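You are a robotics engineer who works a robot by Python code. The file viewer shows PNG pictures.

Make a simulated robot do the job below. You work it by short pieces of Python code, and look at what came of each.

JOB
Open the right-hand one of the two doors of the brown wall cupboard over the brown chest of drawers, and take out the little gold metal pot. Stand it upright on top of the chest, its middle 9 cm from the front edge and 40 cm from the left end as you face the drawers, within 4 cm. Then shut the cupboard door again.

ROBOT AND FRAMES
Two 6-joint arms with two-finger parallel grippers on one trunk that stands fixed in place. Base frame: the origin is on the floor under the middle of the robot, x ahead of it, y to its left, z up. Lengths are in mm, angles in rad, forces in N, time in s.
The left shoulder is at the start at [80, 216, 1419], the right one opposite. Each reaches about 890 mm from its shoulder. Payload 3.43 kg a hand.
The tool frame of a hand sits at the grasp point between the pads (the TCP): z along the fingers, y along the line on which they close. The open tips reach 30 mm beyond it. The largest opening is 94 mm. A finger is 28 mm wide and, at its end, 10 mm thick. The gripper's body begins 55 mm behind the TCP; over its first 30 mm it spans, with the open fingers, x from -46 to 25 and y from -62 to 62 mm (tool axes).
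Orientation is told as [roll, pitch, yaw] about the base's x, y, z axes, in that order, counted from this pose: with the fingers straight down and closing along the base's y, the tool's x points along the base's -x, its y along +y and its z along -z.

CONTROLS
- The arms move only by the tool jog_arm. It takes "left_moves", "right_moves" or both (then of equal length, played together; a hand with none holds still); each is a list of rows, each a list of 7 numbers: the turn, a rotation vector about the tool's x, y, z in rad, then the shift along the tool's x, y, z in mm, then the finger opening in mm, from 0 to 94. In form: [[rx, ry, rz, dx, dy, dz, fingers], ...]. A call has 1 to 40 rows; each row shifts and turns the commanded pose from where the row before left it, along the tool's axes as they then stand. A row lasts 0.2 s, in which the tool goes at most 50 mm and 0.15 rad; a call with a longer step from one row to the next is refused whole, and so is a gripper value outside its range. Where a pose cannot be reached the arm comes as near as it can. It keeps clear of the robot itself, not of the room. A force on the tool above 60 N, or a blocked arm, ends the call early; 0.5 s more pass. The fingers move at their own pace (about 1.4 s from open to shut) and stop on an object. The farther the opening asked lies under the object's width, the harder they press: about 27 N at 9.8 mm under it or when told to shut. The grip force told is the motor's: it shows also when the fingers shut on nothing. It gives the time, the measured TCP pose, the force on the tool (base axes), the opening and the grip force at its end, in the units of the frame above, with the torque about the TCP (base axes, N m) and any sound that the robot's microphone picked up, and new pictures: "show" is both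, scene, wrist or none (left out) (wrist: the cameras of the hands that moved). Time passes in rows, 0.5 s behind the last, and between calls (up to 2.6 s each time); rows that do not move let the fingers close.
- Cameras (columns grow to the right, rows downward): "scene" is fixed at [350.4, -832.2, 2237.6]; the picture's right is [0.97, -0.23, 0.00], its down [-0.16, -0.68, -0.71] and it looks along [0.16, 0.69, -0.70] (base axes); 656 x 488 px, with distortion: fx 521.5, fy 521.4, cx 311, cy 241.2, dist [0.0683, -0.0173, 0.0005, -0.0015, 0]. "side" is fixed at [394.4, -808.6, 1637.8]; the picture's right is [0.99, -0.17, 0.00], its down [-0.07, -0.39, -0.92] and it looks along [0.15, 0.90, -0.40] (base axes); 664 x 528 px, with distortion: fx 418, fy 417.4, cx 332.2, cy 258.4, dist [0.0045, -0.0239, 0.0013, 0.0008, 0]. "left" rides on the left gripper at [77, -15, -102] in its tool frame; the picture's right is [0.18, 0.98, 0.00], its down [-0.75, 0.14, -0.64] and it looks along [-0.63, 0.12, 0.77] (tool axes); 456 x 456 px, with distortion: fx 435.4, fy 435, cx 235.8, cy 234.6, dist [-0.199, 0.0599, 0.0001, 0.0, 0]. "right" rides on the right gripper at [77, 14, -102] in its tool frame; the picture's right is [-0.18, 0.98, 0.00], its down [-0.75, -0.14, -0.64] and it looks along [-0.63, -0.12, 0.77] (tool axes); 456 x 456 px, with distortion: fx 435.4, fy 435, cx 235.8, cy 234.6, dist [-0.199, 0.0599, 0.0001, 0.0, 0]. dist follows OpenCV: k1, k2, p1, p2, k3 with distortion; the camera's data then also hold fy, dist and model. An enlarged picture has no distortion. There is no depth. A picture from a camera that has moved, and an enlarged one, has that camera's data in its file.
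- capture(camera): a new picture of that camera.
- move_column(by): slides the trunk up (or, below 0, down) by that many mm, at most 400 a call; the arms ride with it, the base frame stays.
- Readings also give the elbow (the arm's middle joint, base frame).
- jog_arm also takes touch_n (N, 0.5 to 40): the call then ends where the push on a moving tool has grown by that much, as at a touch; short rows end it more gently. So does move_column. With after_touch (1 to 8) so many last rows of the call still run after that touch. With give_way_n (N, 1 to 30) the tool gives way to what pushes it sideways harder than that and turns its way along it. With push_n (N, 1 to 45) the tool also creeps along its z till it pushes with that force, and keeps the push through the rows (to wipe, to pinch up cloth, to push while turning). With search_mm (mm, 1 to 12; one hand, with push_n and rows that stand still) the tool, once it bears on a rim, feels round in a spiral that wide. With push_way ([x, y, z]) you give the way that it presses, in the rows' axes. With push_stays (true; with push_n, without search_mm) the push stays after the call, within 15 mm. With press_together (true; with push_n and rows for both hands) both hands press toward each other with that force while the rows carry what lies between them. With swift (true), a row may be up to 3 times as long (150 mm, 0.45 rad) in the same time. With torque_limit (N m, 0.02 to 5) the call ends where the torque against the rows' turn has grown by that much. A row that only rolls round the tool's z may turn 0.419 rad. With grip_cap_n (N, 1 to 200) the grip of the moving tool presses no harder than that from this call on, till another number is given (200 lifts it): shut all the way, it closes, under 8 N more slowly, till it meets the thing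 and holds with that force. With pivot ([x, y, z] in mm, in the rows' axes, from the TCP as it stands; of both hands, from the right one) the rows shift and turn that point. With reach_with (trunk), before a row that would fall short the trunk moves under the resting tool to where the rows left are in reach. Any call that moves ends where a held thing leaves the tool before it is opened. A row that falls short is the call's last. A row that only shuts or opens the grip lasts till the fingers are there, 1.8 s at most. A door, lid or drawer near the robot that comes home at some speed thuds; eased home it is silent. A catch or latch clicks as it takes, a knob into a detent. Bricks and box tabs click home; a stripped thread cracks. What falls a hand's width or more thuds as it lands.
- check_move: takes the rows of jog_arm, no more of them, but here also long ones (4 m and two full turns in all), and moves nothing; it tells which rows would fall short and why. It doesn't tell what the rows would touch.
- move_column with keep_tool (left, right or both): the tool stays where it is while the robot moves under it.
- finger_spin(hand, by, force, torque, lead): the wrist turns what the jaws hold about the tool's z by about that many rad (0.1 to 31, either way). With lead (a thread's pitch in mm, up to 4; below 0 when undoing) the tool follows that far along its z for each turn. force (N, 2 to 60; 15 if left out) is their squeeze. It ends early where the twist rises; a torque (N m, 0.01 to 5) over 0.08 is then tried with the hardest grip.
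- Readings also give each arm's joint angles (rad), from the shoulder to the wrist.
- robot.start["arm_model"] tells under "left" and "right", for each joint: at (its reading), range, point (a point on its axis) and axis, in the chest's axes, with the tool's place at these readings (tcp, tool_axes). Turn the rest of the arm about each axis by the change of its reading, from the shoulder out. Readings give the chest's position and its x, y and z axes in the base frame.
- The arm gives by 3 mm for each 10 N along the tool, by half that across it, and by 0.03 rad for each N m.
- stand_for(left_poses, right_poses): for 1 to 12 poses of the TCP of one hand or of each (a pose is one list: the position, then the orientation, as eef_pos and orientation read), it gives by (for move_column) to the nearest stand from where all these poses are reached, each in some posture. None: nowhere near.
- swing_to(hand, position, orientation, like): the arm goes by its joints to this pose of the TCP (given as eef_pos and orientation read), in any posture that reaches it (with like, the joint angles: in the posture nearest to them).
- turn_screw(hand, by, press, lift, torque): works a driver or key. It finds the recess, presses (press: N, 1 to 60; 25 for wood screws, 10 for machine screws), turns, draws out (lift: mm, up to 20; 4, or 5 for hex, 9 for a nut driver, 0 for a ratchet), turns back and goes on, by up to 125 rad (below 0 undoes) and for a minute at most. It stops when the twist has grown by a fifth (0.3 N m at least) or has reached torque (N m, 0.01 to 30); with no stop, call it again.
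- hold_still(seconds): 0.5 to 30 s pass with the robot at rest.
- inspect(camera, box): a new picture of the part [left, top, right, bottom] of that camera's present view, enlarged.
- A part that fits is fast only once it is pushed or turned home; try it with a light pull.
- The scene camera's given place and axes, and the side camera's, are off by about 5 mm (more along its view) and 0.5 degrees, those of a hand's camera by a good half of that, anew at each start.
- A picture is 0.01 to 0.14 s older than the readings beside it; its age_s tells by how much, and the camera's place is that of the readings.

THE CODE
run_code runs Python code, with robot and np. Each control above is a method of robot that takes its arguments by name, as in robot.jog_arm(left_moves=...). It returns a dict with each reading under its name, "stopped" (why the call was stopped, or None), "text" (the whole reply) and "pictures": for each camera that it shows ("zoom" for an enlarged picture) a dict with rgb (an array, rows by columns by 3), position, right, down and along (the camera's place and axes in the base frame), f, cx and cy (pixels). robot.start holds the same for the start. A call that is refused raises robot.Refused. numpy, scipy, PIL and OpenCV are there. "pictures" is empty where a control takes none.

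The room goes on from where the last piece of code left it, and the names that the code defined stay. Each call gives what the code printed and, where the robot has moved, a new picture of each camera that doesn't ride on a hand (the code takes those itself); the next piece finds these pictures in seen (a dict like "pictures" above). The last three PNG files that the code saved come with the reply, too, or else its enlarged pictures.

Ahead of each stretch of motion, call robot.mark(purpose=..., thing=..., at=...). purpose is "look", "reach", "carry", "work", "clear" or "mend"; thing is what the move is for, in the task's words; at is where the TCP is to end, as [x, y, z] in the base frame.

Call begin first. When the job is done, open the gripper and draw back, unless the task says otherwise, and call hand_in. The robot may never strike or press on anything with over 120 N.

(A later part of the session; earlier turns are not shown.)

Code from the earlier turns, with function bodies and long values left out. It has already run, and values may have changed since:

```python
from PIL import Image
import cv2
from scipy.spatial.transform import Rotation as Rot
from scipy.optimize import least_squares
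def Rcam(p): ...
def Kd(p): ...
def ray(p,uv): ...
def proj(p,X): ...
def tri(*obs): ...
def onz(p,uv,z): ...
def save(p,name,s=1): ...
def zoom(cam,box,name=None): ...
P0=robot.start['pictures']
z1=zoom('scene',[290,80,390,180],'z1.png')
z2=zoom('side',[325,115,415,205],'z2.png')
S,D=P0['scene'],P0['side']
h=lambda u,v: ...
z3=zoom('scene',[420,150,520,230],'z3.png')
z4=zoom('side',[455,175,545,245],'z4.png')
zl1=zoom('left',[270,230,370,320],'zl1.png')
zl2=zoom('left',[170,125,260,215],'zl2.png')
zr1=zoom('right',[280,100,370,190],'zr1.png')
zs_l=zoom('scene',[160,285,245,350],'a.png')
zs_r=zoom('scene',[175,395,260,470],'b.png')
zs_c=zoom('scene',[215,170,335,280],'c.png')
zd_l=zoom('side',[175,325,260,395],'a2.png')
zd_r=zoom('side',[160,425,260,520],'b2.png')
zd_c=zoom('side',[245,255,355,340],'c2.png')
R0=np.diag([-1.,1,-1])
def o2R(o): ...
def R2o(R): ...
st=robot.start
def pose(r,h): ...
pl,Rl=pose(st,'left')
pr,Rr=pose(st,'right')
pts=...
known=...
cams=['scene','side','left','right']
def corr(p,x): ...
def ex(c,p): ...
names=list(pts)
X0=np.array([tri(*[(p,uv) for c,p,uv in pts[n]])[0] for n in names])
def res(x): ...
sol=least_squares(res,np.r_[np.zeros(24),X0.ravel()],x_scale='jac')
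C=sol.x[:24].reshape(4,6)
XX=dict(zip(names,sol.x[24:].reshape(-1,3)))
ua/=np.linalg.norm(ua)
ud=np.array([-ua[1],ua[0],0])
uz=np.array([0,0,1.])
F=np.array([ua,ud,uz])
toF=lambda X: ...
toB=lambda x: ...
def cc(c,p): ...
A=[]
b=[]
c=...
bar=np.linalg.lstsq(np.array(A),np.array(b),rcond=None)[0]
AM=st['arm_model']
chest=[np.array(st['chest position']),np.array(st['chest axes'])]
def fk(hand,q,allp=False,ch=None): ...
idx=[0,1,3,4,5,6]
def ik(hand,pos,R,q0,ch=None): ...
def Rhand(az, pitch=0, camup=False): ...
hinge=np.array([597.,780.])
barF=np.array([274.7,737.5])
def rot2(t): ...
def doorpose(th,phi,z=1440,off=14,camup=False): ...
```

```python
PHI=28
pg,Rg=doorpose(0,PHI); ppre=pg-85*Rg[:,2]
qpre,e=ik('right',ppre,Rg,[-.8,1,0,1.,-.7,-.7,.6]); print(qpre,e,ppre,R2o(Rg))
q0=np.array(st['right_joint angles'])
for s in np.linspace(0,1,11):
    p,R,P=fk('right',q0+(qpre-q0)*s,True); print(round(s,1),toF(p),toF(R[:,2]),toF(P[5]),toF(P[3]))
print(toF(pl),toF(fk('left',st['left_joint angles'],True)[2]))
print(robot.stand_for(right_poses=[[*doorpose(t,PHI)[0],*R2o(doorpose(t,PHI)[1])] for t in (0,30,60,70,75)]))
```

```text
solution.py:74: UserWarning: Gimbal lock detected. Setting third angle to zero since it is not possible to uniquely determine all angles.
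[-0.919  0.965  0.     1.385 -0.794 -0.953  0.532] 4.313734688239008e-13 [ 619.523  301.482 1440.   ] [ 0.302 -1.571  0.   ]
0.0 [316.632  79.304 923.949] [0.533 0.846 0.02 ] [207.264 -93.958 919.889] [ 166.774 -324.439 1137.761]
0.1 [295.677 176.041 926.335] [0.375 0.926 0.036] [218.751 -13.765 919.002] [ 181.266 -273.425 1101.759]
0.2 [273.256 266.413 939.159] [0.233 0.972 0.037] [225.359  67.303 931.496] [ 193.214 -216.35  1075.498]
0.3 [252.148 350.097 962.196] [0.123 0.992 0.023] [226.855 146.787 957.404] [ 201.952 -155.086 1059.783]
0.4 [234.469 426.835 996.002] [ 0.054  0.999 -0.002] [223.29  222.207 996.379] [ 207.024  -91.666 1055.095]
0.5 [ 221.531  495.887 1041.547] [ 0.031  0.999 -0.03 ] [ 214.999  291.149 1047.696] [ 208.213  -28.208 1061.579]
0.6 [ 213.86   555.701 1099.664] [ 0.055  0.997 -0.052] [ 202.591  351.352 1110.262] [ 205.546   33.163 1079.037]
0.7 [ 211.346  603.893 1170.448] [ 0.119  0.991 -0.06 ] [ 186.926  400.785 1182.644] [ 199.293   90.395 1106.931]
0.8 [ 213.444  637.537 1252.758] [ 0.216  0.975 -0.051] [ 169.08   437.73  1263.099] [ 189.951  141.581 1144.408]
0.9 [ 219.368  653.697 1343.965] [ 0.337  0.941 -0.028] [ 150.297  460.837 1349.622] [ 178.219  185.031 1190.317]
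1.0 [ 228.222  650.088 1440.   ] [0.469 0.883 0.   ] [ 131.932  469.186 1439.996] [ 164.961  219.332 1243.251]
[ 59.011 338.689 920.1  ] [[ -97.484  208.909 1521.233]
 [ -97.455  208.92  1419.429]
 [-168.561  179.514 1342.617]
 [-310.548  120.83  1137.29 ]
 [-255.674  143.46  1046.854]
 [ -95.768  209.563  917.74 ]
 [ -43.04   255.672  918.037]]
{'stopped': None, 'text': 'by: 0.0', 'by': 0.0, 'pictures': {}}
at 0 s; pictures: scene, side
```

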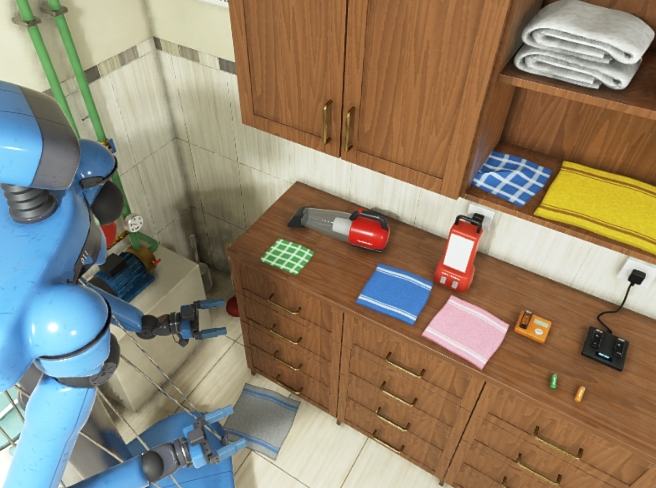

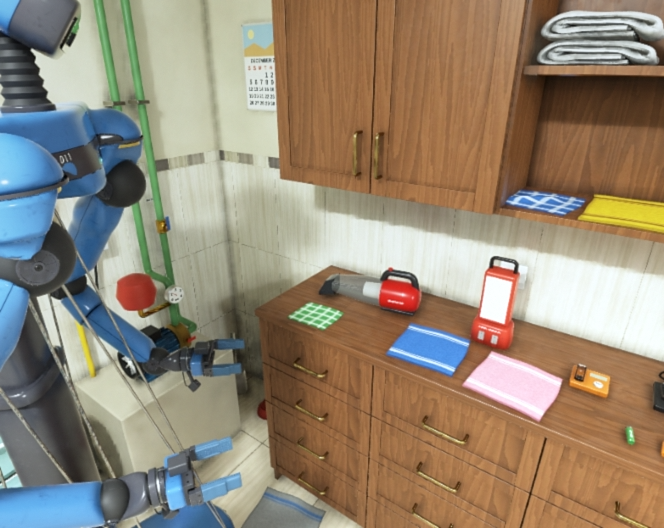

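```python
import warnings; warnings.filterwarnings('ignore')
robot.mark(purpose='reach',thing='handle of the right-hand cupboard door',at=[float(v) for v in pg])
r=robot.swing_to(hand='right',position=ppre.tolist(),orientation=R2o(Rg).tolist(),like=qpre.tolist())
print(r['text'])
c=robot.capture(camera='right'); pw=c['pictures']['right']
def overlay(p,segs,name,s=2):
    im=cv2.resize(p['rgb'],None,fx=s,fy=s,interpolation=cv2.INTER_CUBIC).copy()
    for a,b in segs:
        for uv in proj(p,np.linspace(a,b,12)):
            if np.all(np.abs(uv)<5000): cv2.circle(im,tuple(int(round((x+.5)*s-.5)) for x in uv),2,(0,255,0),-1)
    Image.fromarray(im).save(name)
overlay(pw,[(toB([*barF,1385]),toB([*barF,1495])),(toB([205,737.5,1385]),toB([205,737.5,1495]))],'w.png')
```

```text
Traceback (most recent call last):
  File "code11", line 4, in <module>
    r=robot.swing_to(hand='right',position=ppre.tolist(),orientation=R2o(Rg).tolist(),like=qpre.tolist())
Refused: it found no way there; nothing moved
at 0 s; pictures: scene, side
```

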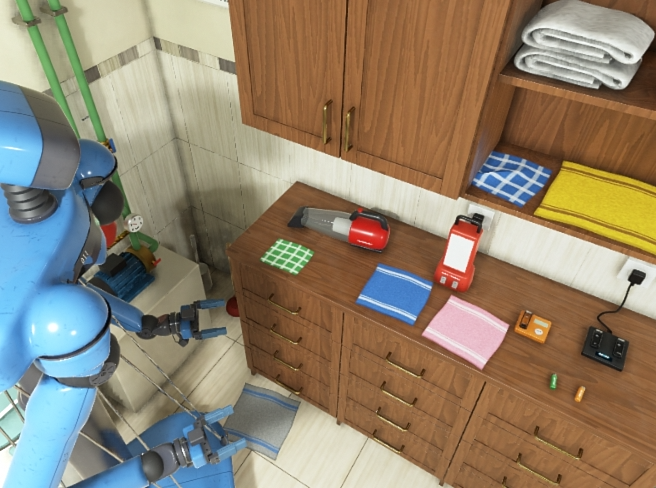

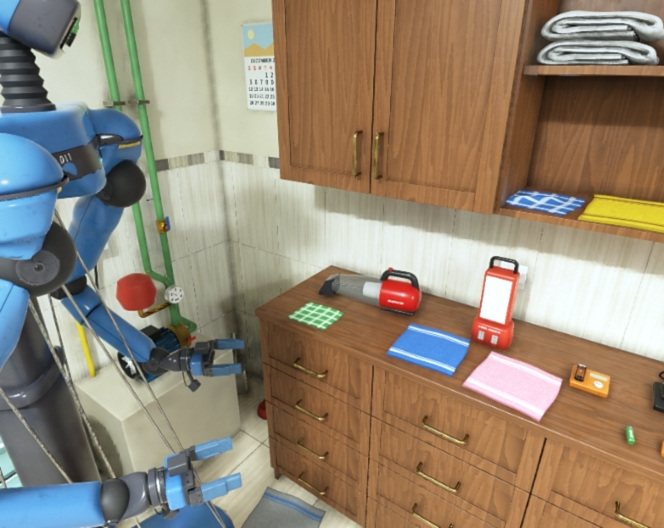

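```python
def rows_from(p0,R0_,poses,gaps):
    rows=[];p,R=p0,R0_
    if np.isscalar(gaps): gaps=[gaps]*len(poses)
    for (p1,R1),g in zip(poses,gaps):
        rows.append([*map(float,Rot.from_matrix(R.T@R1).as_rotvec()),*map(float,R.T@(p1-p)),float(g)]);p,R=p1,R1
    return rows
def lim(rows):
    a=np.array(rows);return len(rows),round(np.linalg.norm(a[:,:3],axis=1).max(),3),round(np.linalg.norm(a[:,3:6],axis=1).max(),1)
def ease(n,k=.25):
    t=(np.arange(n)+.5)/n; v=np.minimum(1,np.minimum(t,1-t)/k); s=np.cumsum(v); return s/s[-1]
def ikpos(hand,pos,qw,qi):
    def f(x):
        q=np.array([x[0],x[1],0,x[2],*qw]);return fk(hand,q)[0]-pos
    x=least_squares(f,np.array(qi)[[0,1,3]]).x
    return np.array([x[0],x[1],0,x[2],*qw])
line=(ppre-pr)/np.linalg.norm(ppre-pr)
print('dev of joint path',max(np.linalg.norm(np.cross(fk('right',q0+(qpre-q0)*s)[0]-pr,line)) for s in np.linspace(0,1,21)))
poses=[];q=q0
for s in ease(24):
    pos=pr+(ppre-pr)*s; q=ikpos('right',pos,(q0+(qpre-q0)*s)[4:],q); p,R,P=fk('right',q,True); poses.append((pos,R)); print(q,toF(pos),toF(R[:,2]),toF(P[3]))
rows=rows_from(pr,Rr,poses+[(pg,Rg)]+[doorpose(t,PHI) for t in np.linspace(7.5,75,10)],50)
print(lim(rows[:24]))
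print(robot.check_move(right_moves=rows))
```

```text
dev of joint path 200.6304544624696
[-0.599 -0.797  0.     1.738  0.586  0.739 -0.547] [317.742  76.98  926.488] [0.54  0.841 0.018] [ 162.887 -326.1   1139.695]
[-0.592 -0.794  0.     1.761  0.566  0.716 -0.532] [316.493  84.977 933.654] [0.528 0.849 0.027] [ 161.429 -324.8   1138.866]
[-0.581 -0.786  0.     1.797  0.534  0.676 -0.507] [314.411  98.305 945.596] [0.506 0.862 0.042] [ 159.514 -322.286 1137.156]
[-0.57  -0.773  0.     1.845  0.489  0.621 -0.472] [311.497 116.964 962.315] [0.474 0.878 0.062] [ 157.838 -317.993 1134.062]
[-0.561 -0.75   0.     1.902  0.432  0.55  -0.426] [307.749 140.955 983.811] [0.432 0.898 0.087] [ 157.264 -311.024 1128.89 ]
[-0.556 -0.712  0.     1.964  0.361  0.464 -0.371] [ 303.169  170.277 1010.083] [0.379 0.918 0.117] [ 158.75  -300.023 1120.847]
[-0.558 -0.659  0.     2.023  0.284  0.369 -0.311] [ 298.173  202.264 1038.744] [0.323 0.935 0.147] [ 162.781 -284.487 1110.242]
[-0.566 -0.594  0.     2.071  0.207  0.275 -0.251] [ 293.176  234.252 1067.406] [0.271 0.947 0.174] [ 168.871 -264.824 1098.35 ]
[-0.58  -0.517  0.     2.108  0.13   0.18  -0.191] [ 288.18   266.239 1096.067] [0.225 0.954 0.198] [ 176.433 -240.713 1086.067]
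[-0.599 -0.43   0.     2.134  0.053  0.086 -0.13 ] [ 283.183  298.226 1124.728] [0.187 0.958 0.218] [ 184.749 -212.069 1074.477]
[-0.622 -0.333  0.     2.148 -0.024 -0.009 -0.07 ] [ 278.187  330.214 1153.389] [0.16  0.959 0.233] [ 193.008 -179.104 1064.744]
[-0.649 -0.228  0.     2.148 -0.101 -0.103 -0.01 ] [ 273.19   362.201 1182.05 ] [0.145 0.959 0.244] [ 200.383 -142.335 1057.972]
[-0.678 -0.118  0.     2.136 -0.178 -0.197  0.05 ] [ 268.194  394.189 1210.711] [0.141 0.958 0.251] [ 206.123 -102.523 1055.104]
[-0.709 -0.002  0.     2.11  -0.255 -0.292  0.111] [ 263.198  426.176 1239.372] [0.148 0.956 0.251] [ 209.627  -60.578 1056.876]
[-0.741  0.118  0.     2.07  -0.332 -0.386  0.171] [ 258.201  458.164 1268.033] [0.168 0.955 0.246] [ 210.5    -17.459 1063.825]
[-0.773  0.242  0.     2.015 -0.409 -0.481  0.231] [ 253.205  490.151 1296.694] [0.198 0.952 0.233] [ 208.574   25.91  1076.356]
[-0.805  0.37   0.     1.942 -0.486 -0.575  0.291] [ 248.208  522.138 1325.356] [0.238 0.948 0.212] [ 203.899   68.683 1094.833]
[-0.836  0.503  0.     1.849 -0.563 -0.67   0.352] [ 243.212  554.126 1354.017] [0.286 0.941 0.18 ] [ 196.722  110.104 1119.695]
[-0.864  0.631  0.     1.743 -0.633 -0.756  0.407] [ 238.632  583.448 1380.289] [0.337 0.931 0.14 ] [ 188.293  146.298 1148.678]
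[-0.885  0.743  0.     1.637 -0.691 -0.827  0.452] [ 234.884  607.438 1401.785] [0.382 0.919 0.098] [ 180.378  174.279 1177.441]
[-0.9    0.835  0.     1.538 -0.736 -0.882  0.487] [ 231.97   626.098 1418.504] [0.419 0.906 0.06 ] [ 173.774  194.817 1203.548]
[-0.911  0.905  0.     1.458 -0.768 -0.921  0.512] [ 229.888  639.426 1430.446] [0.447 0.894 0.028] [ 168.904  208.725 1224.62 ]
[-0.917  0.949  0.     1.404 -0.787 -0.945  0.527] [ 228.639  647.423 1437.612] [0.464 0.886 0.007] [ 165.949  216.727 1238.427]
[-0.919  0.965  0.     1.385 -0.794 -0.953  0.532] [ 228.222  650.088 1440.   ] [0.469 0.883 0.   ] [ 164.961  219.332 1243.251]
(24, np.float64(0.067), np.float64(43.2))
{'stopped': None, 'text': 'right hand would fall short: row 13, 14, 15, 16, 17, 18, 19, 20, 21, 22, 23, 24, 25, 26, 27, 28 (row 13: joint 4 at its end (1 is at the shoulder); short by 23.0 mm and 0.017 rad; no clear posture reaches the last pose from here; it does with the tool turned by [-0.017, 0.017, -0.262] rad about the base axes; with reach_with the robot looks for a place from which the rows are in reach)', 'right hand would fall short': 'row 13, 14, 15, 16, 17, 18, 19, 20, 21, 22, 23, 24, 25, 26, 27, 28 (row 13: joint 4 at its end (1 is at the shoulder); short by 23.0 mm and 0.017 rad; no clear posture reaches the last pose from here; it does with the tool turned by [-0.017, 0.017, -0.262] rad about the base axes; with reach_with the robot looks for a place from which the rows are in reach)', 'pictures': {}}
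at 0 s; pictures: scene, side
```

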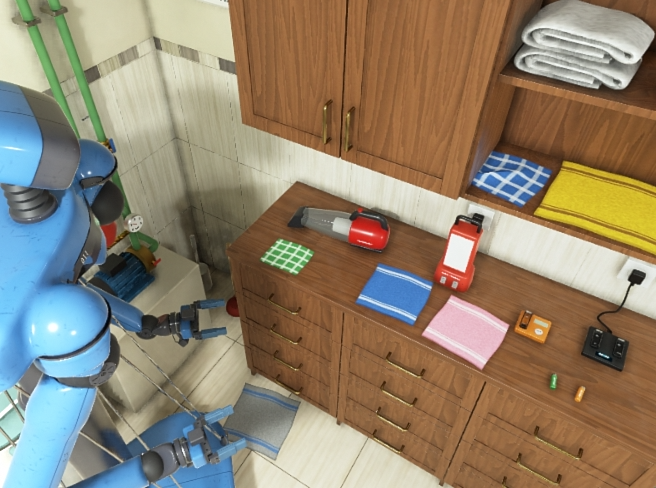

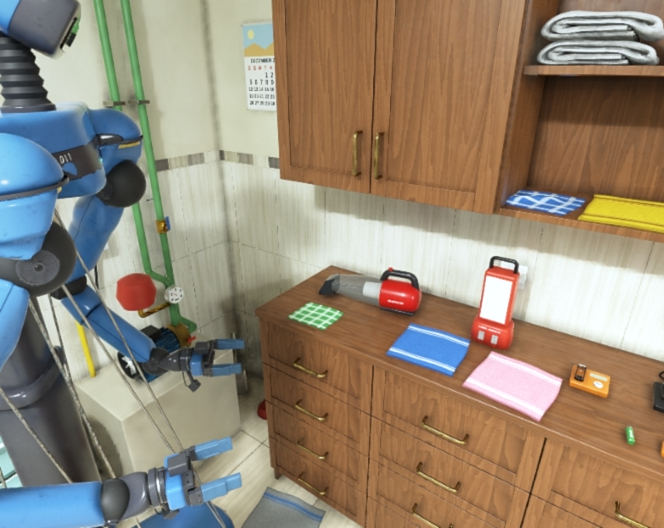

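```python
def chk(hand,p0,R0_,poses,g=50):
    return robot.check_move(**{hand+'_moves':rows_from(p0,R0_,poses,g)})['text']
print('A',chk('right',pr,Rr,[(ppre,Rg)]))
print('B',chk('right',pr,Rr,poses))
jp=[fk('right',q0+(qpre-q0)*s) for s in ease(24)]
print('C',chk('right',pr,Rr,jp))
for phi in(0,10,20):
    p,R=doorpose(0,phi); print('D',phi,chk('right',pr,Rr,[(p-85*R[:,2],R),(p,R)]))
for t in (30,60,70,75):
    print('E',t,chk('right',pr,Rr,[doorpose(t,PHI)]))
```

```text
A every row is in reach
B right hand would fall short: row 13, 14, 15, 16, 17, 18, 19, 20, 21, 22, 23 (row 13: joint 4 at its end (1 is at the shoulder); short by 23.0 mm and 0.017 rad; another posture of the arm reaches the last pose; with reach_with the robot looks for a place from which the rows are in reach)
C right hand would fall short: row 11, 12, 13, 14, 15, 16, 17 (row 11: the arm can't take that pose from this posture; short by 9.0 mm and 0.0 rad; another posture of the arm reaches the last pose; with reach_with the robot looks for a place from which the rows are in reach)
D 0 right hand would fall short: row 1, 2 (row 1: joint 4 at its end (1 is at the shoulder); short by 419.0 mm and 0.314 rad; another posture of the arm reaches the last pose; with reach_with the robot looks for a place from which the rows are in reach)
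D 10 right hand would fall short: row 1, 2 (row 1: joint 4 at its end (1 is at the shoulder); short by 241.0 mm and 0.14 rad; another posture of the arm reaches the last pose; with reach_with the robot looks for a place from which the rows are in reach)
D 20 every row is in reach
E 30 every row is in reach
E 60 right hand would fall short: row 1 (row 1: the arm would meet the robot's body; short by 645.0 mm and 1.082 rad; another posture of the arm reaches the last pose; with reach_with the robot looks for a place from which the rows are in reach)
E 70 right hand would fall short: row 1 (row 1: the arm can't take that pose from this posture; short by 675.0 mm and 1.292 rad; another posture of the arm reaches the last pose; with reach_with the robot looks for a place from which the rows are in reach)
E 75 right hand would fall short: row 1 (row 1: the arm can't take that pose from this posture; short by 682.0 mm and 1.396 rad; no clear posture reaches the last pose from here; it does with the tool turned by [-0.017, 0.017, -0.262] rad about the base axes; with reach_with the robot looks for a place from which the rows are in reach)
at 0 s; pictures: scene, side
```

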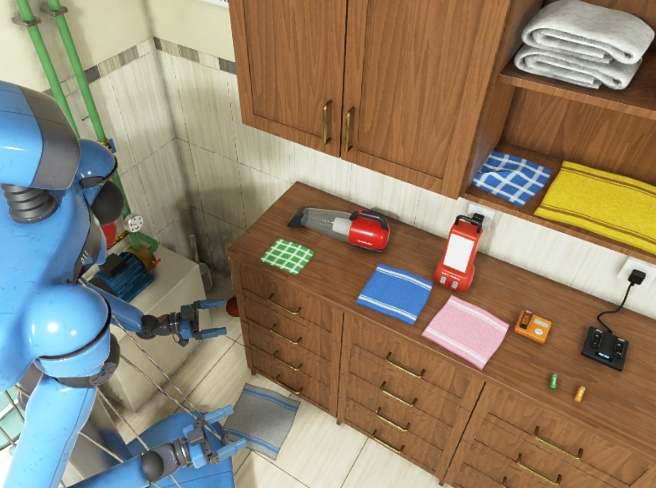

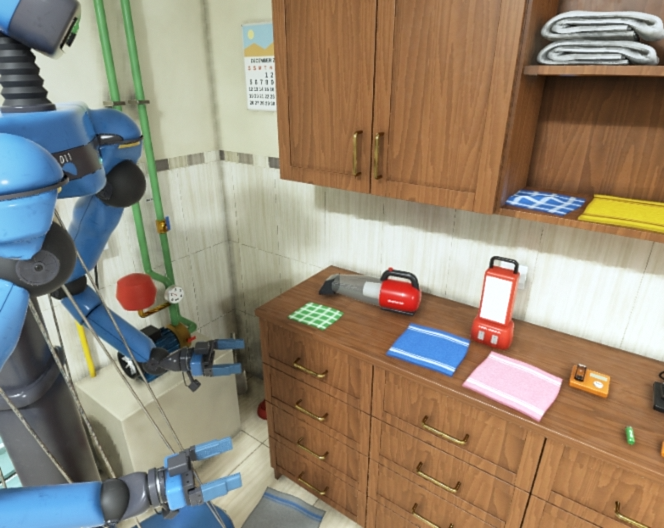

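```python
for back,dz,phi in[(85,0,28),(110,0,28),(130,0,28),(110,-20,28),(130,-20,28),(130,-20,32),(150,-30,28)]:
    p_,R_=doorpose(0,phi); pp=p_-back*R_[:,2]+[0,0,dz]
    q_,e=ik('right',pp,R_,qpre); line=(pp-pr)/np.linalg.norm(pp-pr)
    print(back,dz,phi,q_,max(np.linalg.norm(np.cross(fk('right',q0+(q_-q0)*s)[0]-pr,line)) for s in np.linspace(0,1,21)))
```

```text
85 0 28 [-0.919  0.965  0.     1.385 -0.794 -0.953  0.532] 200.6304544624696
110 0 28 [-0.946  0.919  0.     1.488 -0.794 -1.007  0.498] 196.98178258150347
130 0 28 [-0.968  0.886  0.     1.565 -0.798 -1.047  0.474] 194.85978233162982
110 -20 28 [-0.946  0.882  0.     1.49  -0.81  -0.982  0.528] 190.8932910268387
130 -20 28 [-0.968  0.848  0.     1.567 -0.814 -1.022  0.504] 188.55453425141283
130 -20 32 [-1.002  0.883  0.     1.489 -0.936 -1.049  0.595] 201.11148932376267
150 -30 28 [-0.992  0.797  0.     1.638 -0.829 -1.048  0.5  ] 183.85536455045172
at 0 s; pictures: none, as the robot has not moved
```

```python
ppre=pg-130*Rg[:,2]+[0,0,-20]; Rpre=Rhand(-25)
qpre,e=ik('right',ppre,Rpre,qpre)
robot.mark(purpose='reach',thing='handle of the right-hand cupboard door',at=[float(v) for v in pg])
r=robot.swing_to(hand='right',position=ppre.tolist(),orientation=R2o(Rpre).tolist(),like=qpre.tolist())
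print(r['text'],ppre)
c=robot.capture(camera='right'); pw=c['pictures']['right']
def overlay(p,segs,name,s=2):
    im=cv2.resize(p['rgb'],None,fx=s,fy=s,interpolation=cv2.INTER_CUBIC).copy()
    for a,b in segs:
        for uv in proj(p,np.linspace(a,b,12)):
            if np.all(np.abs(uv)<5000): cv2.circle(im,tuple(int(round((x+.5)*s-.5)) for x in uv),2,(0,255,0),-1)
    Image.fromarray(im).save(name)
overlay(pw,[(toB([*barF,1385]),toB([*barF,1495])),(toB([205,737.5,1385]),toB([205,737.5,1495]))],'w.png')
```

```text
Traceback (most recent call last):
  File "code15", line 5, in <module>
    r=robot.swing_to(hand='right',position=ppre.tolist(),orientation=R2o(Rpre).tolist(),like=qpre.tolist())
Refused: it found no way there; nothing moved
at 0 s; pictures: scene, side
```

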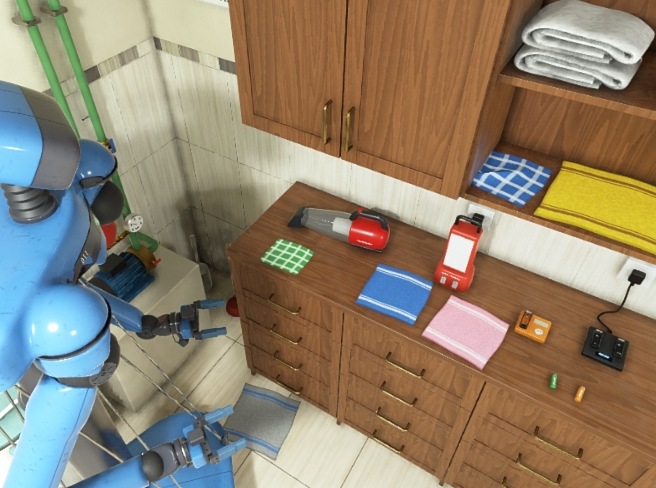

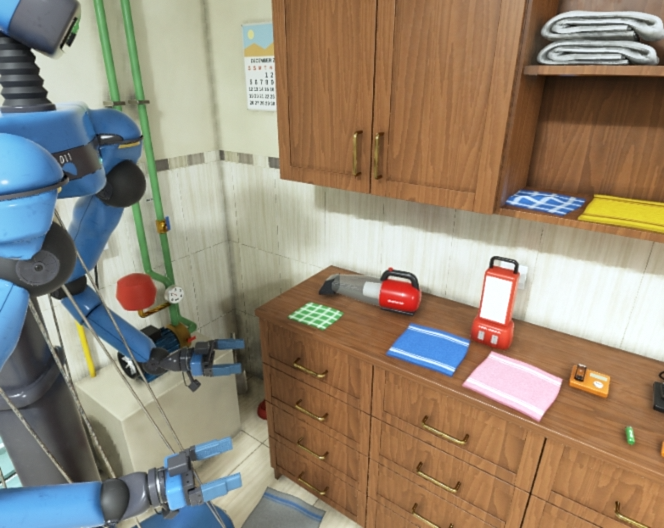

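```python
def handpts(p,R):
    L=[[x,y,z] for x in(-14,14) for y in(-65,65) for z in(-50,0,30)]+[[x,y,z] for x in(-46,25) for y in(-62,0,62) for z in(-55,-110)]+[[100,y,-102] for y in(-35,35)]+[[x,y,z] for x,y in((40,0),(-40,0),(0,40),(0,-40)) for z in(-150,-205)]
    return p+np.array(L)@R.T
LP=handpts(pl,Rl)
cands=[]
for a_,d_,z_,az in[(240,600,1390,-15),(250,580,1360,-12),(260,550,1330,-12),(275,520,1300,-12),(300,500,1290,-15)]:
    pp=toB([a_,d_,z_]);R_=Rhand(az);q_,e=ik('right',pp,R_,qpre); line=(pp-pr)/np.linalg.norm(pp-pr)
    path=[fk('right',q0+(q_-q0)*s) for s in np.linspace(0,1,41)]
    print((a_,d_,z_,az),q_,round(max(np.linalg.norm(np.cross(p-pr,line)) for p,R in path)),round(min(np.linalg.norm(handpts(p,R)[:,None]-LP[None],axis=2).min() for p,R in path)))
    cands.append((pp,R_,q_))
print(round(min(np.linalg.norm(handpts(*fk('right',q0+(qpre-q0)*s))[:,None]-LP[None],axis=2).min() for s in np.linspace(0,1,41))))
```

```text
(240, 600, 1390, -15) [-0.828  0.719  0.     1.723 -0.386 -0.908  0.245] 149 78
(250, 580, 1360, -12) [-0.787  0.616  0.     1.808 -0.274 -0.872  0.179] 131 85
(260, 550, 1330, -12) [-0.764  0.5    0.     1.907 -0.248 -0.852  0.165] 118 90
(275, 520, 1300, -12) [-0.727  0.384  0.     1.99  -0.205 -0.814  0.142] 105 97
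(300, 500, 1290, -15) [-0.688  0.33   0.     2.038 -0.224 -0.81   0.156] 103 103
56
at 0 s; pictures: none, as the robot has not moved
```

```python
robot.mark(purpose='reach',thing='handle of the right-hand cupboard door',at=[float(v) for v in pg])
r=None
for pp,R_,q_ in cands:
    try:
        r=robot.swing_to(hand='right',position=pp.tolist(),orientation=R2o(R_).tolist(),like=q_.tolist()); break
    except robot.Refused as e: print(toF(pp),e)
def overlay(p,segs,name,s=2):
    im=cv2.resize(p['rgb'],None,fx=s,fy=s,interpolation=cv2.INTER_CUBIC).copy()
    for a,b in segs:
        for uv in proj(p,np.linspace(a,b,12)):
            if np.all(np.abs(uv)<5000): cv2.circle(im,tuple(int(round((x+.5)*s-.5)) for x in uv),2,(0,255,0),-1)
    Image.fromarray(im).save(name)
if r:
    print(r['text'],pp,q_)
    c=robot.capture(camera='right'); pw=c['pictures']['right']
    overlay(pw,[(toB([*barF,1385]),toB([*barF,1495])),(toB([205,737.5,1385]),toB([205,737.5,1495]))],'w.png')
```

```text
[ 240.  600. 1390.] it found no way there; nothing moved
[ 250.  580. 1360.] it found no way there; nothing moved
[ 260.  550. 1330.] it found no way there; nothing moved
[ 275.  520. 1300.] it found no way there; nothing moved
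[ 300.  500. 1290.] it found no way there; nothing moved
at 0 s; pictures: scene, side
```

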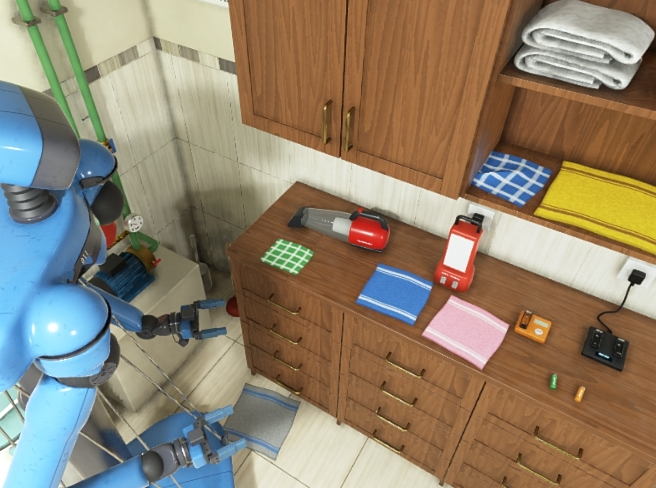

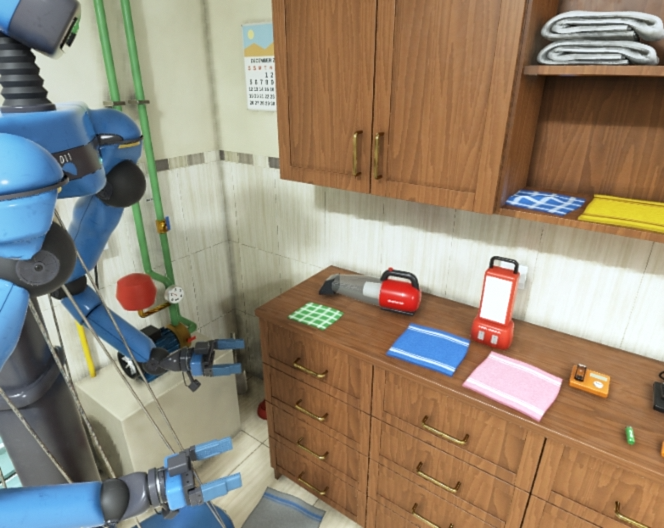

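```python
za=zoom('scene',[0,270,280,488],'a.png'); zb=zoom('side',[0,200,330,528],'b.png')
```

```text
at 0 s; pictures: a.png, b.png
```

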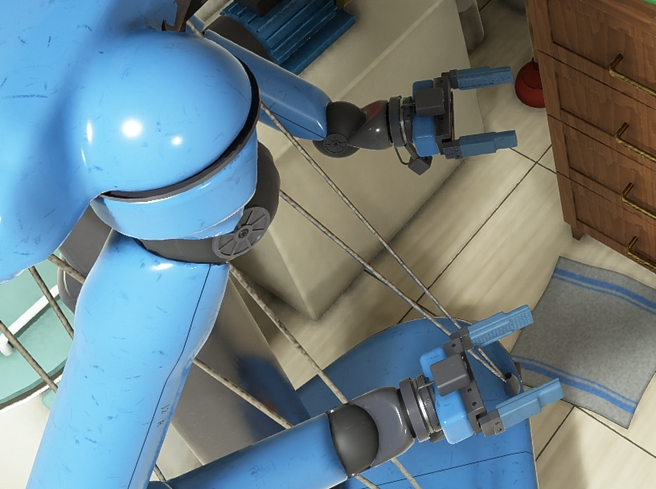

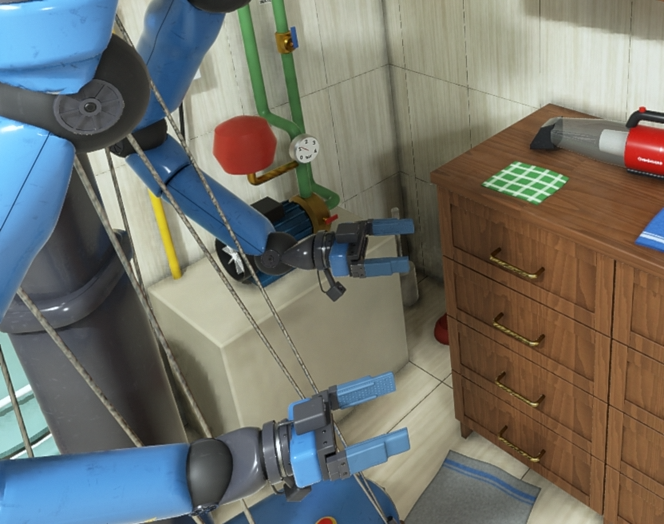

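```python
from scipy.spatial.transform import Slerp
def slerp(Ra,Rb,s): return Ra@Rot.from_rotvec(Rot.from_matrix(Ra.T@Rb).as_rotvec()*s).as_matrix()
def dp(th,off=12): 
    az=8+(46-8)*th/75
    return doorpose(th,th-az,off=off)
pg,Rg=dp(0); ppre=pg-80*Rg[:,2]
def trace(hand,poses,q,show=True):
    Q=[]
    for p,R in poses:
        q,e=ik(hand,p,R,q);Q.append(q)
        if show:
            P=fk(hand,q,True)[2]; print(q,round(e,1),toF(p).round(),toF(R[:,2]).round(2),toF(P[5]).round(),toF(P[3]).round())
    return np.array(Q)
poses=[]
for s in ease(26):
    R=slerp(Rr,Rg,1-(1-s)**3)
    R=Rot.from_rotvec([0,0,np.radians(6)*np.sin(np.pi*s)]).as_matrix()@R@Rot.from_rotvec([0,-np.radians(8)*np.sin(np.pi*s),0]).as_matrix()
    poses.append((pr+(ppre-pr)*s,R))
Q=trace('right',poses,q0)
arc=[(pg,Rg)]+[dp(t) for t in np.linspace(7.5,75,10)]
print();Q2=trace('right',arc,Q[-1])
print(lim(rows_from(pr,Rr,poses,50)),chk('right',pr,Rr,poses+arc))
```

```text
[ 1.058 -0.789  0.     1.729 -1.382  1.363  0.834] 0.0 [318.  77. 926.] [0.53 0.85 0.03] [210. -98. 921.] [ -16.  -34. 1138.]
[ 0.448 -0.789  0.     1.752 -0.96   0.921  0.658] 0.0 [318.  83. 932.] [0.5  0.86 0.03] [215. -94. 926.] [ -11. -173. 1138.]
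[ 0.242 -0.784  0.     1.788 -0.821  0.796  0.591] 0.0 [317.  95. 942.] [0.46 0.89 0.04] [223. -87. 935.] [  10. -215. 1137.]
[ 0.14  -0.773  0.     1.837 -0.815  0.738  0.62 ] 0.0 [316. 110. 957.] [0.4  0.91 0.04] [233. -77. 948.] [  25. -232. 1134.]
[ 0.068 -0.752  0.     1.893 -0.872  0.696  0.708] 0.0 [315. 131. 975.] [0.33 0.94 0.06] [247. -62. 964.] [  40. -241. 1129.]
[ 0.003 -0.718  0.     1.954 -0.972  0.663  0.843] 0.0 [314. 155. 997.] [0.25 0.96 0.07] [262. -42. 983.] [  57. -245. 1122.]
[-0.059 -0.665  0.     2.016 -1.104  0.636  1.019] 0.0 [ 312.  185. 1024.] [0.17 0.98 0.09] [ 278.  -17. 1006.] [  77. -242. 1111.]
[-0.114 -0.6    0.     2.066 -1.244  0.62   1.204] 0.0 [ 311.  214. 1050.] [0.09 0.99 0.1 ] [ 293.   11. 1029.] [  98. -233. 1099.]
[-0.163 -0.525  0.     2.105 -1.385  0.613  1.392] 0.0 [ 309.  243. 1076.] [0.02 0.99 0.11] [ 305.   40. 1053.] [ 119. -218. 1087.]
[-0.209 -0.441  0.     2.132 -1.525  0.614  1.578] 0.0 [ 308.  273. 1103.] [-0.04  0.99  0.12] [ 315.   69. 1077.] [ 140. -198. 1076.]
[-0.25  -0.349  0.     2.148 -1.661  0.622  1.758] 0.0 [ 306.  302. 1129.] [-0.09  0.99  0.13] [ 324.   99. 1102.] [ 161. -173. 1066.]
[-0.289 -0.252  0.     2.154 -1.793  0.637  1.928] 0.0 [ 304.  331. 1156.] [-0.13  0.98  0.14] [ 330.  130. 1127.] [ 181. -145. 1059.]
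[-0.325 -0.15   0.     2.148 -1.917  0.658  2.086] 0.0 [ 303.  360. 1182.] [-0.16  0.98  0.14] [ 335.  160. 1154.] [ 199. -112. 1055.]
[-0.36  -0.045  0.     2.132 -2.032  0.685  2.229] 0.0 [ 301.  390. 1208.] [-0.18  0.97  0.14] [ 338.  190. 1180.] [ 215.  -78. 1056.]
[-0.392  0.062  0.     2.105 -2.139  0.715  2.356] 0.0 [ 300.  419. 1235.] [-0.19  0.97  0.13] [ 339.  220. 1208.] [ 230.  -42. 1060.]
[-0.422  0.17   0.     2.067 -2.237  0.748  2.466] 0.0 [ 298.  448. 1261.] [-0.2   0.97  0.12] [ 339.  249. 1236.] [ 242.   -5. 1068.]
[-0.451  0.279  0.     2.019 -2.326  0.782  2.56 ] 0.0 [ 297.  477. 1288.] [-0.2   0.97  0.11] [ 338.  278. 1265.] [ 252.   31. 1081.]
[-0.478  0.388  0.     1.959 -2.407  0.814  2.639] 0.0 [ 295.  507. 1314.] [-0.2   0.98  0.1 ] [ 336.  307. 1294.] [ 259.   67. 1098.]
[-0.504  0.498  0.     1.887 -2.48   0.843  2.704] 0.0 [ 293.  536. 1340.] [-0.19  0.98  0.08] [ 333.  336. 1324.] [ 264.  101. 1119.]
[-0.529  0.607  0.     1.803 -2.547  0.867  2.757] 0.0 [ 292.  565. 1367.] [-0.18  0.98  0.06] [ 329.  364. 1355.] [ 268.  132. 1143.]
[-0.548  0.701  0.     1.72  -2.598  0.881  2.793] 0.0 [ 291.  590. 1389.] [-0.17  0.98  0.04] [ 325.  388. 1380.] [ 269.  158. 1166.]
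[-0.563  0.778  0.     1.644 -2.637  0.888  2.817] 0.0 [ 289.  610. 1408.] [-0.16  0.99  0.03] [ 322.  408. 1402.] [ 269.  177. 1187.]
[-0.575  0.84   0.     1.579 -2.665  0.889  2.833] 0.0 [ 289.  626. 1422.] [-0.15  0.99  0.02] [ 319.  424. 1419.] [ 269.  191. 1205.]
[-0.582  0.884  0.     1.529 -2.683  0.888  2.842] 0.0 [ 288.  637. 1432.] [-0.14  0.99  0.01] [ 317.  435. 1430.] [ 269.  201. 1218.]
[-0.587  0.911  0.     1.497 -2.694  0.887  2.848] 0.0 [ 288.  644. 1438.] [-0.14  0.99  0.  ] [ 316.  441. 1438.] [ 268.  206. 1226.]
[-0.588  0.92   0.     1.486 -2.698  0.886  2.849] 0.0 [ 288.  646. 1440.] [-0.14  0.99  0.  ] [ 316.  443. 1440.] [ 268.  208. 1229.]

[-0.631  1.12   0.     1.038 -2.637  0.65   2.728] 0.0 [ 276.  726. 1440.] [-0.14  0.99  0.  ] [ 305.  523. 1440.] [ 260.  241. 1295.]
[-0.583  1.018  0.     1.264 -2.553  0.803  2.707] 0.0 [ 285.  684. 1440.] [-0.2   0.98  0.  ] [ 327.  483. 1440.] [ 273.  224. 1261.]
[-0.521  0.947  0.     1.425 -2.448  0.931  2.68 ] 0.0 [ 300.  644. 1440.] [-0.27  0.96  0.  ] [ 355.  447. 1440.] [ 290.  208. 1238.]
[-0.447  0.898  0.     1.538 -2.326  1.042  2.649] 0.0 [ 319.  606. 1440.] [-0.33  0.94  0.  ] [ 387.  413. 1440.] [ 309.  192. 1222.]
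[-0.361  0.869  0.     1.604 -2.192  1.14   2.613] 0.0 [ 344.  571. 1440.] [-0.39  0.92  0.  ] [ 425.  383. 1440.] [ 331.  177. 1214.]
[-0.269  0.861  0.     1.624 -2.05   1.229  2.568] 0.0 [ 373.  539. 1440.] [-0.45  0.89  0.  ] [ 466.  357. 1440.] [ 355.  163. 1211.]
[-0.176  0.873  0.     1.596 -1.908  1.313  2.512] 0.0 [ 405.  512. 1440.] [-0.51  0.86  0.  ] [ 510.  336. 1440.] [ 380.  150. 1215.]
[-0.088  0.906  0.     1.518 -1.774  1.397  2.442] 0.0 [ 441.  489. 1440.] [-0.57  0.82  0.  ] [ 558.  320. 1440.] [ 405.  139. 1225.]
[-0.009  0.964  0.     1.387 -1.657  1.484  2.354] 0.0 [ 480.  470. 1440.] [-0.62  0.78  0.  ] [ 607.  310. 1440.] [ 431.  130. 1243.]
[ 0.056  1.051  0.     1.19  -1.565  1.578  2.241] 0.0 [ 521.  457. 1440.] [-0.67  0.74  0.  ] [ 659.  305. 1440.] [ 456.  125. 1272.]
[ 0.108  1.188  0.     0.889 -1.509  1.682  2.08 ] 0.0 [ 563.  449. 1440.] [-0.72  0.69  0.  ] [ 711.  307. 1440.] [ 480.  122. 1318.]
(26, np.float64(0.092), np.float64(39.5)) every row is in reach
at 0 s; pictures: scene, side
```

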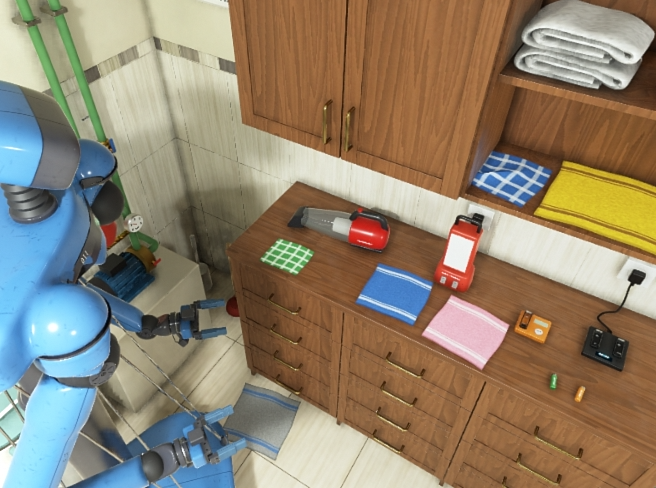

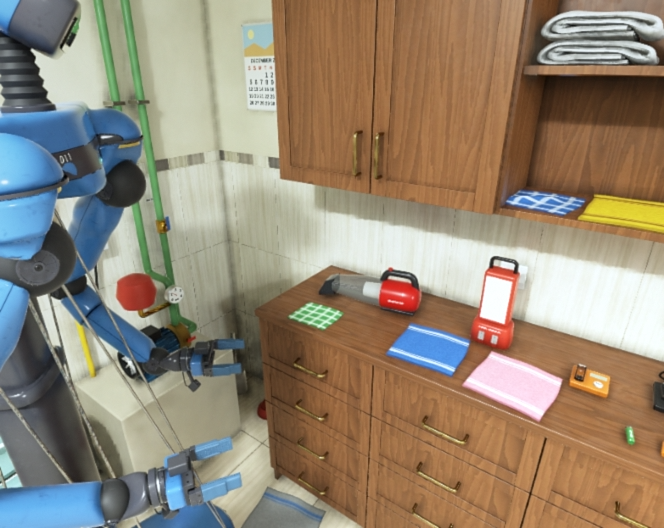

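```python
WL=205
def wristpath(p0,R0_,p1,R1,n,k=2.0,extra=None):
    w0=p0-WL*R0_[:,2];w1=p1-WL*R1[:,2];out=[]
    for s in ease(n):
        R=slerp(R0_,R1,1-(1-s)**k)
        if extra: R=extra(s,R)
        out.append((w0+(w1-w0)*s+WL*R[:,2],R))
    return out
poses=wristpath(pr,Rr,ppre,Rg,24,3,lambda s,R:Rot.from_rotvec([0,0,np.radians(10)*np.sin(np.pi*s)]).as_matrix()@R)
Q=trace('right',poses,q0)
print(lim(rows_from(pr,Rr,poses,50)),chk('right',pr,Rr,poses+arc))
```

```text
[ 0.629 -0.793  0.     1.732 -1.084  1.037  0.713] 0.0 [317.  78. 926.] [0.52 0.85 0.02] [209. -96. 921.] [ -23. -132. 1139.]
[-0.334 -0.793  0.     1.762  0.105  0.626 -0.165] 0.0 [312.  89. 933.] [0.49 0.87 0.02] [211. -89. 929.] [ 105. -305. 1139.]
[-0.487 -0.787  0.     1.811  0.285  0.585 -0.317] 0.0 [304. 108. 945.] [0.44 0.9  0.02] [213. -76. 941.] [ 138. -317. 1137.]
[-0.535 -0.774  0.     1.875  0.265  0.501 -0.303] 0.0 [292. 132. 961.] [0.37 0.93 0.02] [217. -59. 957.] [ 150. -317. 1134.]
[-0.557 -0.75   0.     1.949  0.142  0.387 -0.192] 0.0 [279. 161. 982.] [0.28 0.96 0.01] [221. -36. 979.] [ 156. -311. 1129.]
[-0.568 -0.709  0.     2.03  -0.154  0.261  0.099] 0.0 [ 263.  193. 1007.] [0.18 0.98 0.01] [ 227.   -8. 1006.] [ 161. -300. 1120.]
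[-0.574 -0.65   0.     2.104 -0.839  0.181  0.79 ] 0.0 [ 249.  226. 1036.] [0.08 1.   0.  ] [ 232.   22. 1035.] [ 166. -282. 1108.]
[-0.578 -0.576  0.     2.163 -1.634  0.219  1.603] 0.0 [ 237.  257. 1064.] [-0.01  1.    0.  ] [ 238.   52. 1064.] [ 172. -259. 1095.]
[-0.58  -0.487  0.     2.207 -2.03   0.325  2.026] 0.0 [ 228.  286. 1093.] [-0.08  1.    0.  ] [ 244.   82. 1093.] [ 179. -231. 1082.]
[-0.582 -0.386  0.     2.235 -2.217  0.443  2.246] 0.0 [ 221.  315. 1122.] [-0.14  0.99  0.  ] [ 250.  112. 1121.] [ 186. -197. 1070.]
[-0.583 -0.275  0.     2.247 -2.322  0.555  2.388] 0.0 [ 218.  343. 1151.] [-0.19  0.98  0.  ] [ 256.  142. 1150.] [ 194. -158. 1061.]
[-0.584 -0.157  0.     2.241 -2.391  0.657  2.494] 0.0 [ 216.  372. 1179.] [-0.22  0.97 -0.  ] [ 262.  172. 1179.] [ 203. -116. 1056.]
[-0.585 -0.035  0.     2.218 -2.44   0.744  2.578] 0.0 [ 218.  401. 1208.] [-0.25  0.97 -0.  ] [ 268.  202. 1208.] [ 212.  -73. 1056.]
[-0.586  0.089  0.     2.179 -2.479  0.816  2.645] 0.0 [ 221.  430. 1237.] [-0.26  0.97 -0.  ] [ 274.  233. 1237.] [ 221.  -29. 1062.]
[-0.586  0.212  0.     2.125 -2.513  0.871  2.701] 0.0 [ 227.  460. 1266.] [-0.26  0.97 -0.  ] [ 280.  263. 1266.] [ 229.   13. 1073.]
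[-0.587  0.333  0.     2.055 -2.546  0.911  2.745] 0.0 [ 234.  491. 1295.] [-0.26  0.97 -0.  ] [ 286.  293. 1295.] [ 237.   53. 1089.]
[-0.587  0.452  0.     1.971 -2.577  0.935  2.781] 0.0 [ 243.  522. 1324.] [-0.24  0.97 -0.  ] [ 292.  323. 1324.] [ 245.   91. 1109.]
[-0.587  0.569  0.     1.874 -2.609  0.944  2.808] 0.0 [ 253.  553. 1353.] [-0.22  0.98 -0.  ] [ 298.  353. 1353.] [ 252.  125. 1134.]
[-0.588  0.675  0.     1.771 -2.637  0.94   2.827] 0.0 [ 263.  582. 1380.] [-0.2   0.98 -0.  ] [ 304.  381. 1380.] [ 257.  153. 1159.]
[-0.588  0.762  0.     1.678 -2.66   0.928  2.838] 0.0 [ 271.  605. 1401.] [-0.18  0.98 -0.  ] [ 308.  403. 1401.] [ 262.  175. 1183.]
[-0.588  0.83   0.     1.598 -2.677  0.913  2.844] 0.0 [ 278.  623. 1418.] [-0.16  0.99 -0.  ] [ 311.  421. 1418.] [ 265.  190. 1202.]
[-0.588  0.88   0.     1.538 -2.689  0.899  2.847] 0.0 [ 283.  636. 1430.] [-0.15  0.99 -0.  ] [ 314.  433. 1430.] [ 267.  200. 1217.]
[-0.588  0.91   0.     1.499 -2.695  0.889  2.849] 0.0 [ 286.  644. 1438.] [-0.14  0.99 -0.  ] [ 315.  441. 1438.] [ 268.  206. 1226.]
[-0.588  0.92   0.     1.486 -2.698  0.886  2.849] 0.0 [ 288.  646. 1440.] [-0.14  0.99 -0.  ] [ 316.  443. 1440.] [ 268.  208. 1229.]
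(24, np.float64(0.105), np.float64(45.7)) every row is in reach
at 0 s; pictures: scene, side
```

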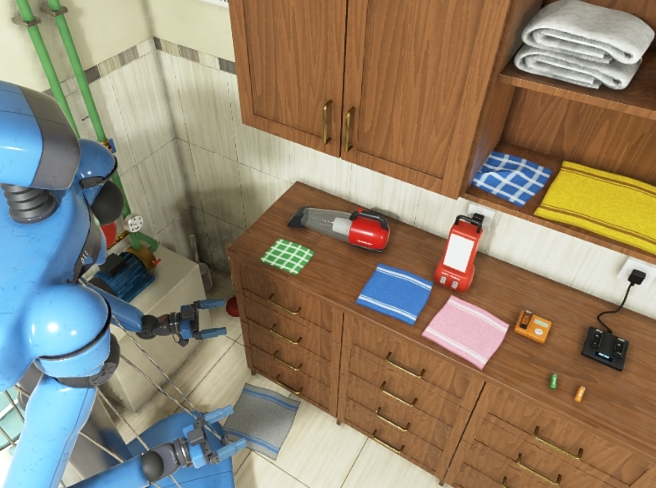

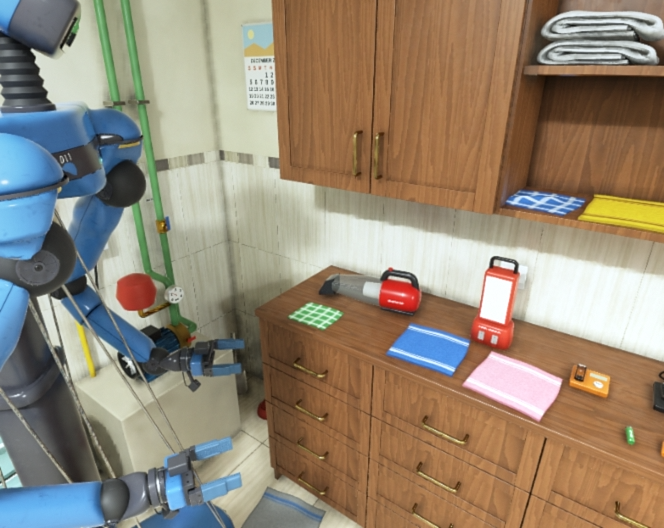

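```python
poses=wristpath(pr,Rr,ppre,Rg,26,3,lambda s,R:Rot.from_rotvec([0,0,np.radians(10)*np.sin(np.pi*s)]).as_matrix()@R@Rot.from_rotvec([0,-np.radians(14)*np.sin(np.pi*s),0]).as_matrix())
Q=trace('right',poses,q0,False); rows=rows_from(pr,Rr,poses,np.linspace(94,46,26))
t=chk('right',pr,Rr,poses+arc); print(lim(rows),t,Q[:,5].min())
assert t=='every row is in reach'
robot.mark(purpose='reach',thing='handle of the right-hand cupboard door',at=[float(v) for v in pg])
r=robot.jog_arm(right_moves=rows,show='wrist'); print(r['text'],ppre)
pw=r['pictures']['right']
overlay(pw,[(toB([*barF,1385]),toB([*barF,1495])),(toB([205,737.5,1385]),toB([205,737.5,1495]))],'w.png')
```

```text
(26, np.float64(0.106), np.float64(47.2)) every row is in reach 0.2824023525340289
clock: 6.8
left_eef_pos: [283.0, 208.4, 914.6]
left_orientation: [0.297, -1.545, -0.306]
left_wrist_force: [-0.2, -0.4, 0.3]
left_moment: [0.02, 0.0, 0.04]
left_finger_gap: 94.0
left_grasp_force: 0.0
left_joint angles: [-0.003, -0.792, 0.0, 1.717, -0.012, 0.621, 0.009]
left_elbow: [-153.0, 217.6, 1139.3]
right_eef_pos: [728.1, 170.6, 1432.1]
right_orientation: [1.792, -1.469, -0.942]
right_wrist_force: [0.3, 0.6, -0.6]
right_moment: [0.01, 0.0, -0.02]
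right_finger_gap: 45.3
right_grasp_force: 0.2
right_joint angles: [-0.435, 0.934, 0.0, 1.396, -2.562, 0.829, 2.831]
right_elbow: [366.3, -84.6, 1233.5]
right joints allow a turn about the tool's z of: [0.175, -5.76]
trunk travel left (down, up): [-750.0, 90.0]
chest position: [-4.5, -7.3, 1418.5]
chest axes: [[1.0, -0.0003, 0.0027], [0.0003, 1.0, 0.0049], [-0.0027, -0.0049, 1.0]] [ 659.058  257.154 1440.   ]
at 7 s; pictures: scene, side, w.png
```

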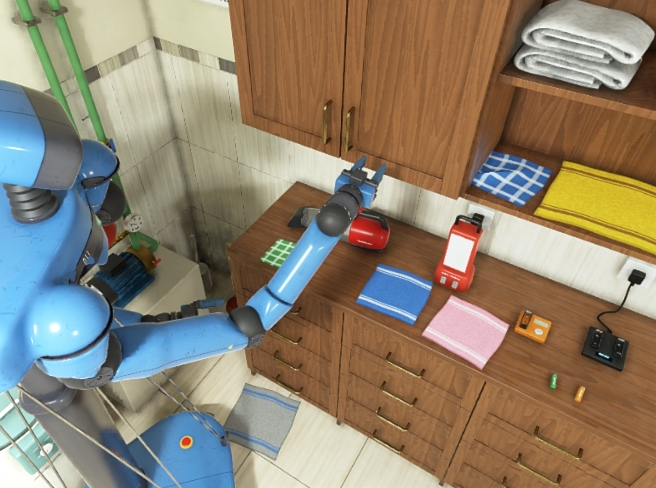

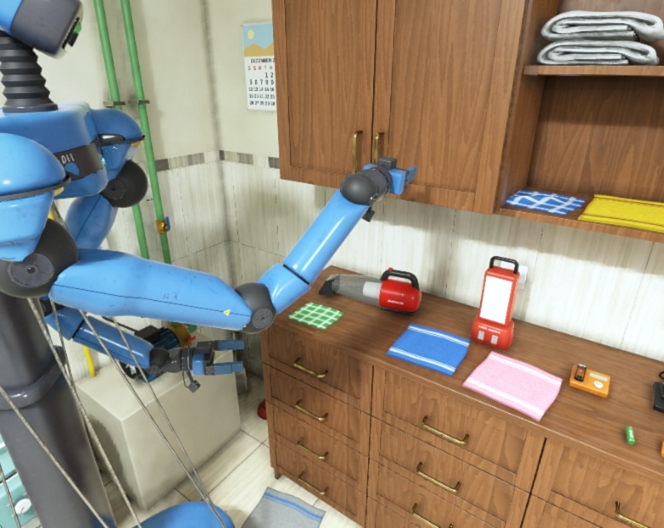

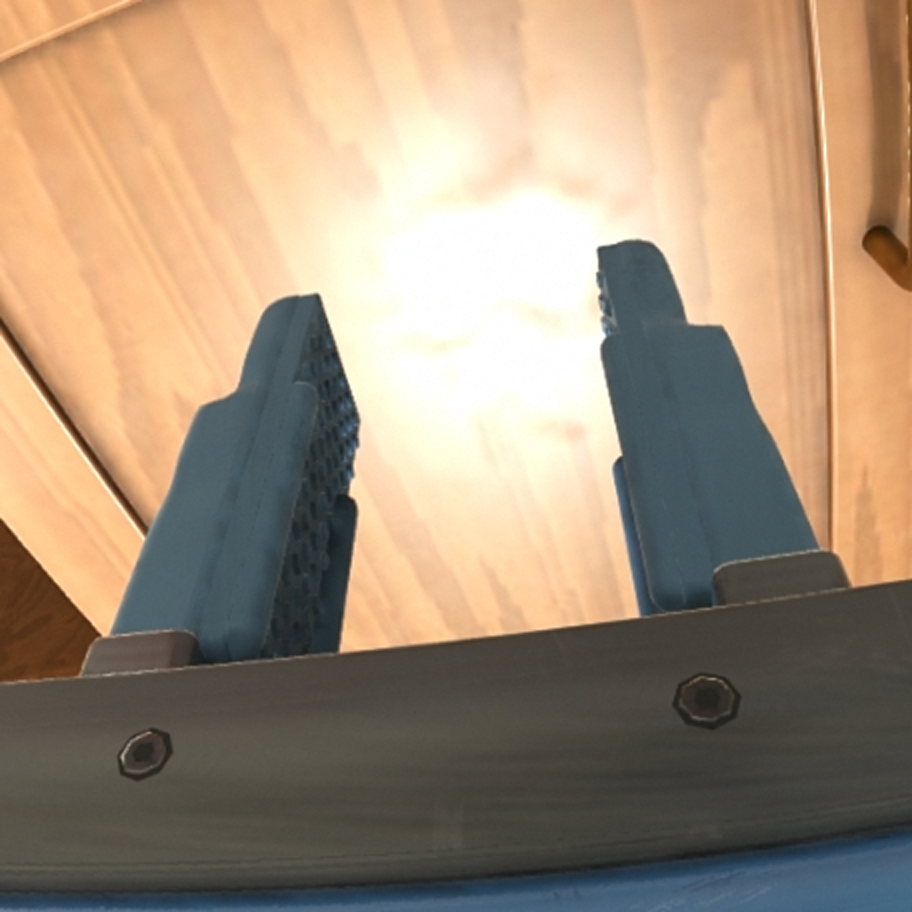

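```python
p1,R1=pose(r,'right'); 
Rrel=Rr.T@Rg; prel=Rr.T@(ppre-pr)
Rs=R1@Rrel.T; ps=p1-Rs@prel; print(ps,Rs.T, ps-205*Rs[:,2])
print(toF(p1),toF(R1.T))
chest=[np.array(r['chest position']),np.array(r['chest axes'])]
for hd in('left','right'):
    p,R=fk(hd,r[hd+'_joint angles']); print(p,r[hd+'_eef_pos'],Rot.from_matrix(R@pose(r,hd)[1].T).as_rotvec())
c=robot.capture(camera='left'); print(c['text'])
```

```text
[ 283.315 -182.982  911.029] [[-0.023  0.004 -1.   ]
 [-0.146  0.989  0.007]
 [ 0.989  0.146 -0.022]] [  80.566 -212.949  915.486]
[ 397.462  633.449 1432.1  ] [[-0.1    0.016 -0.995]
 [-0.993 -0.06   0.099]
 [-0.058  0.998  0.022]]
[284.955 213.186 910.838] [283.0, 208.4, 914.6] [-0.007  0.002 -0.001]
[ 732.793  177.686 1426.572] [728.1, 170.6, 1432.1] [-0.004  0.004  0.001]
taken
at 7 s; pictures: none, as the robot has not moved
```

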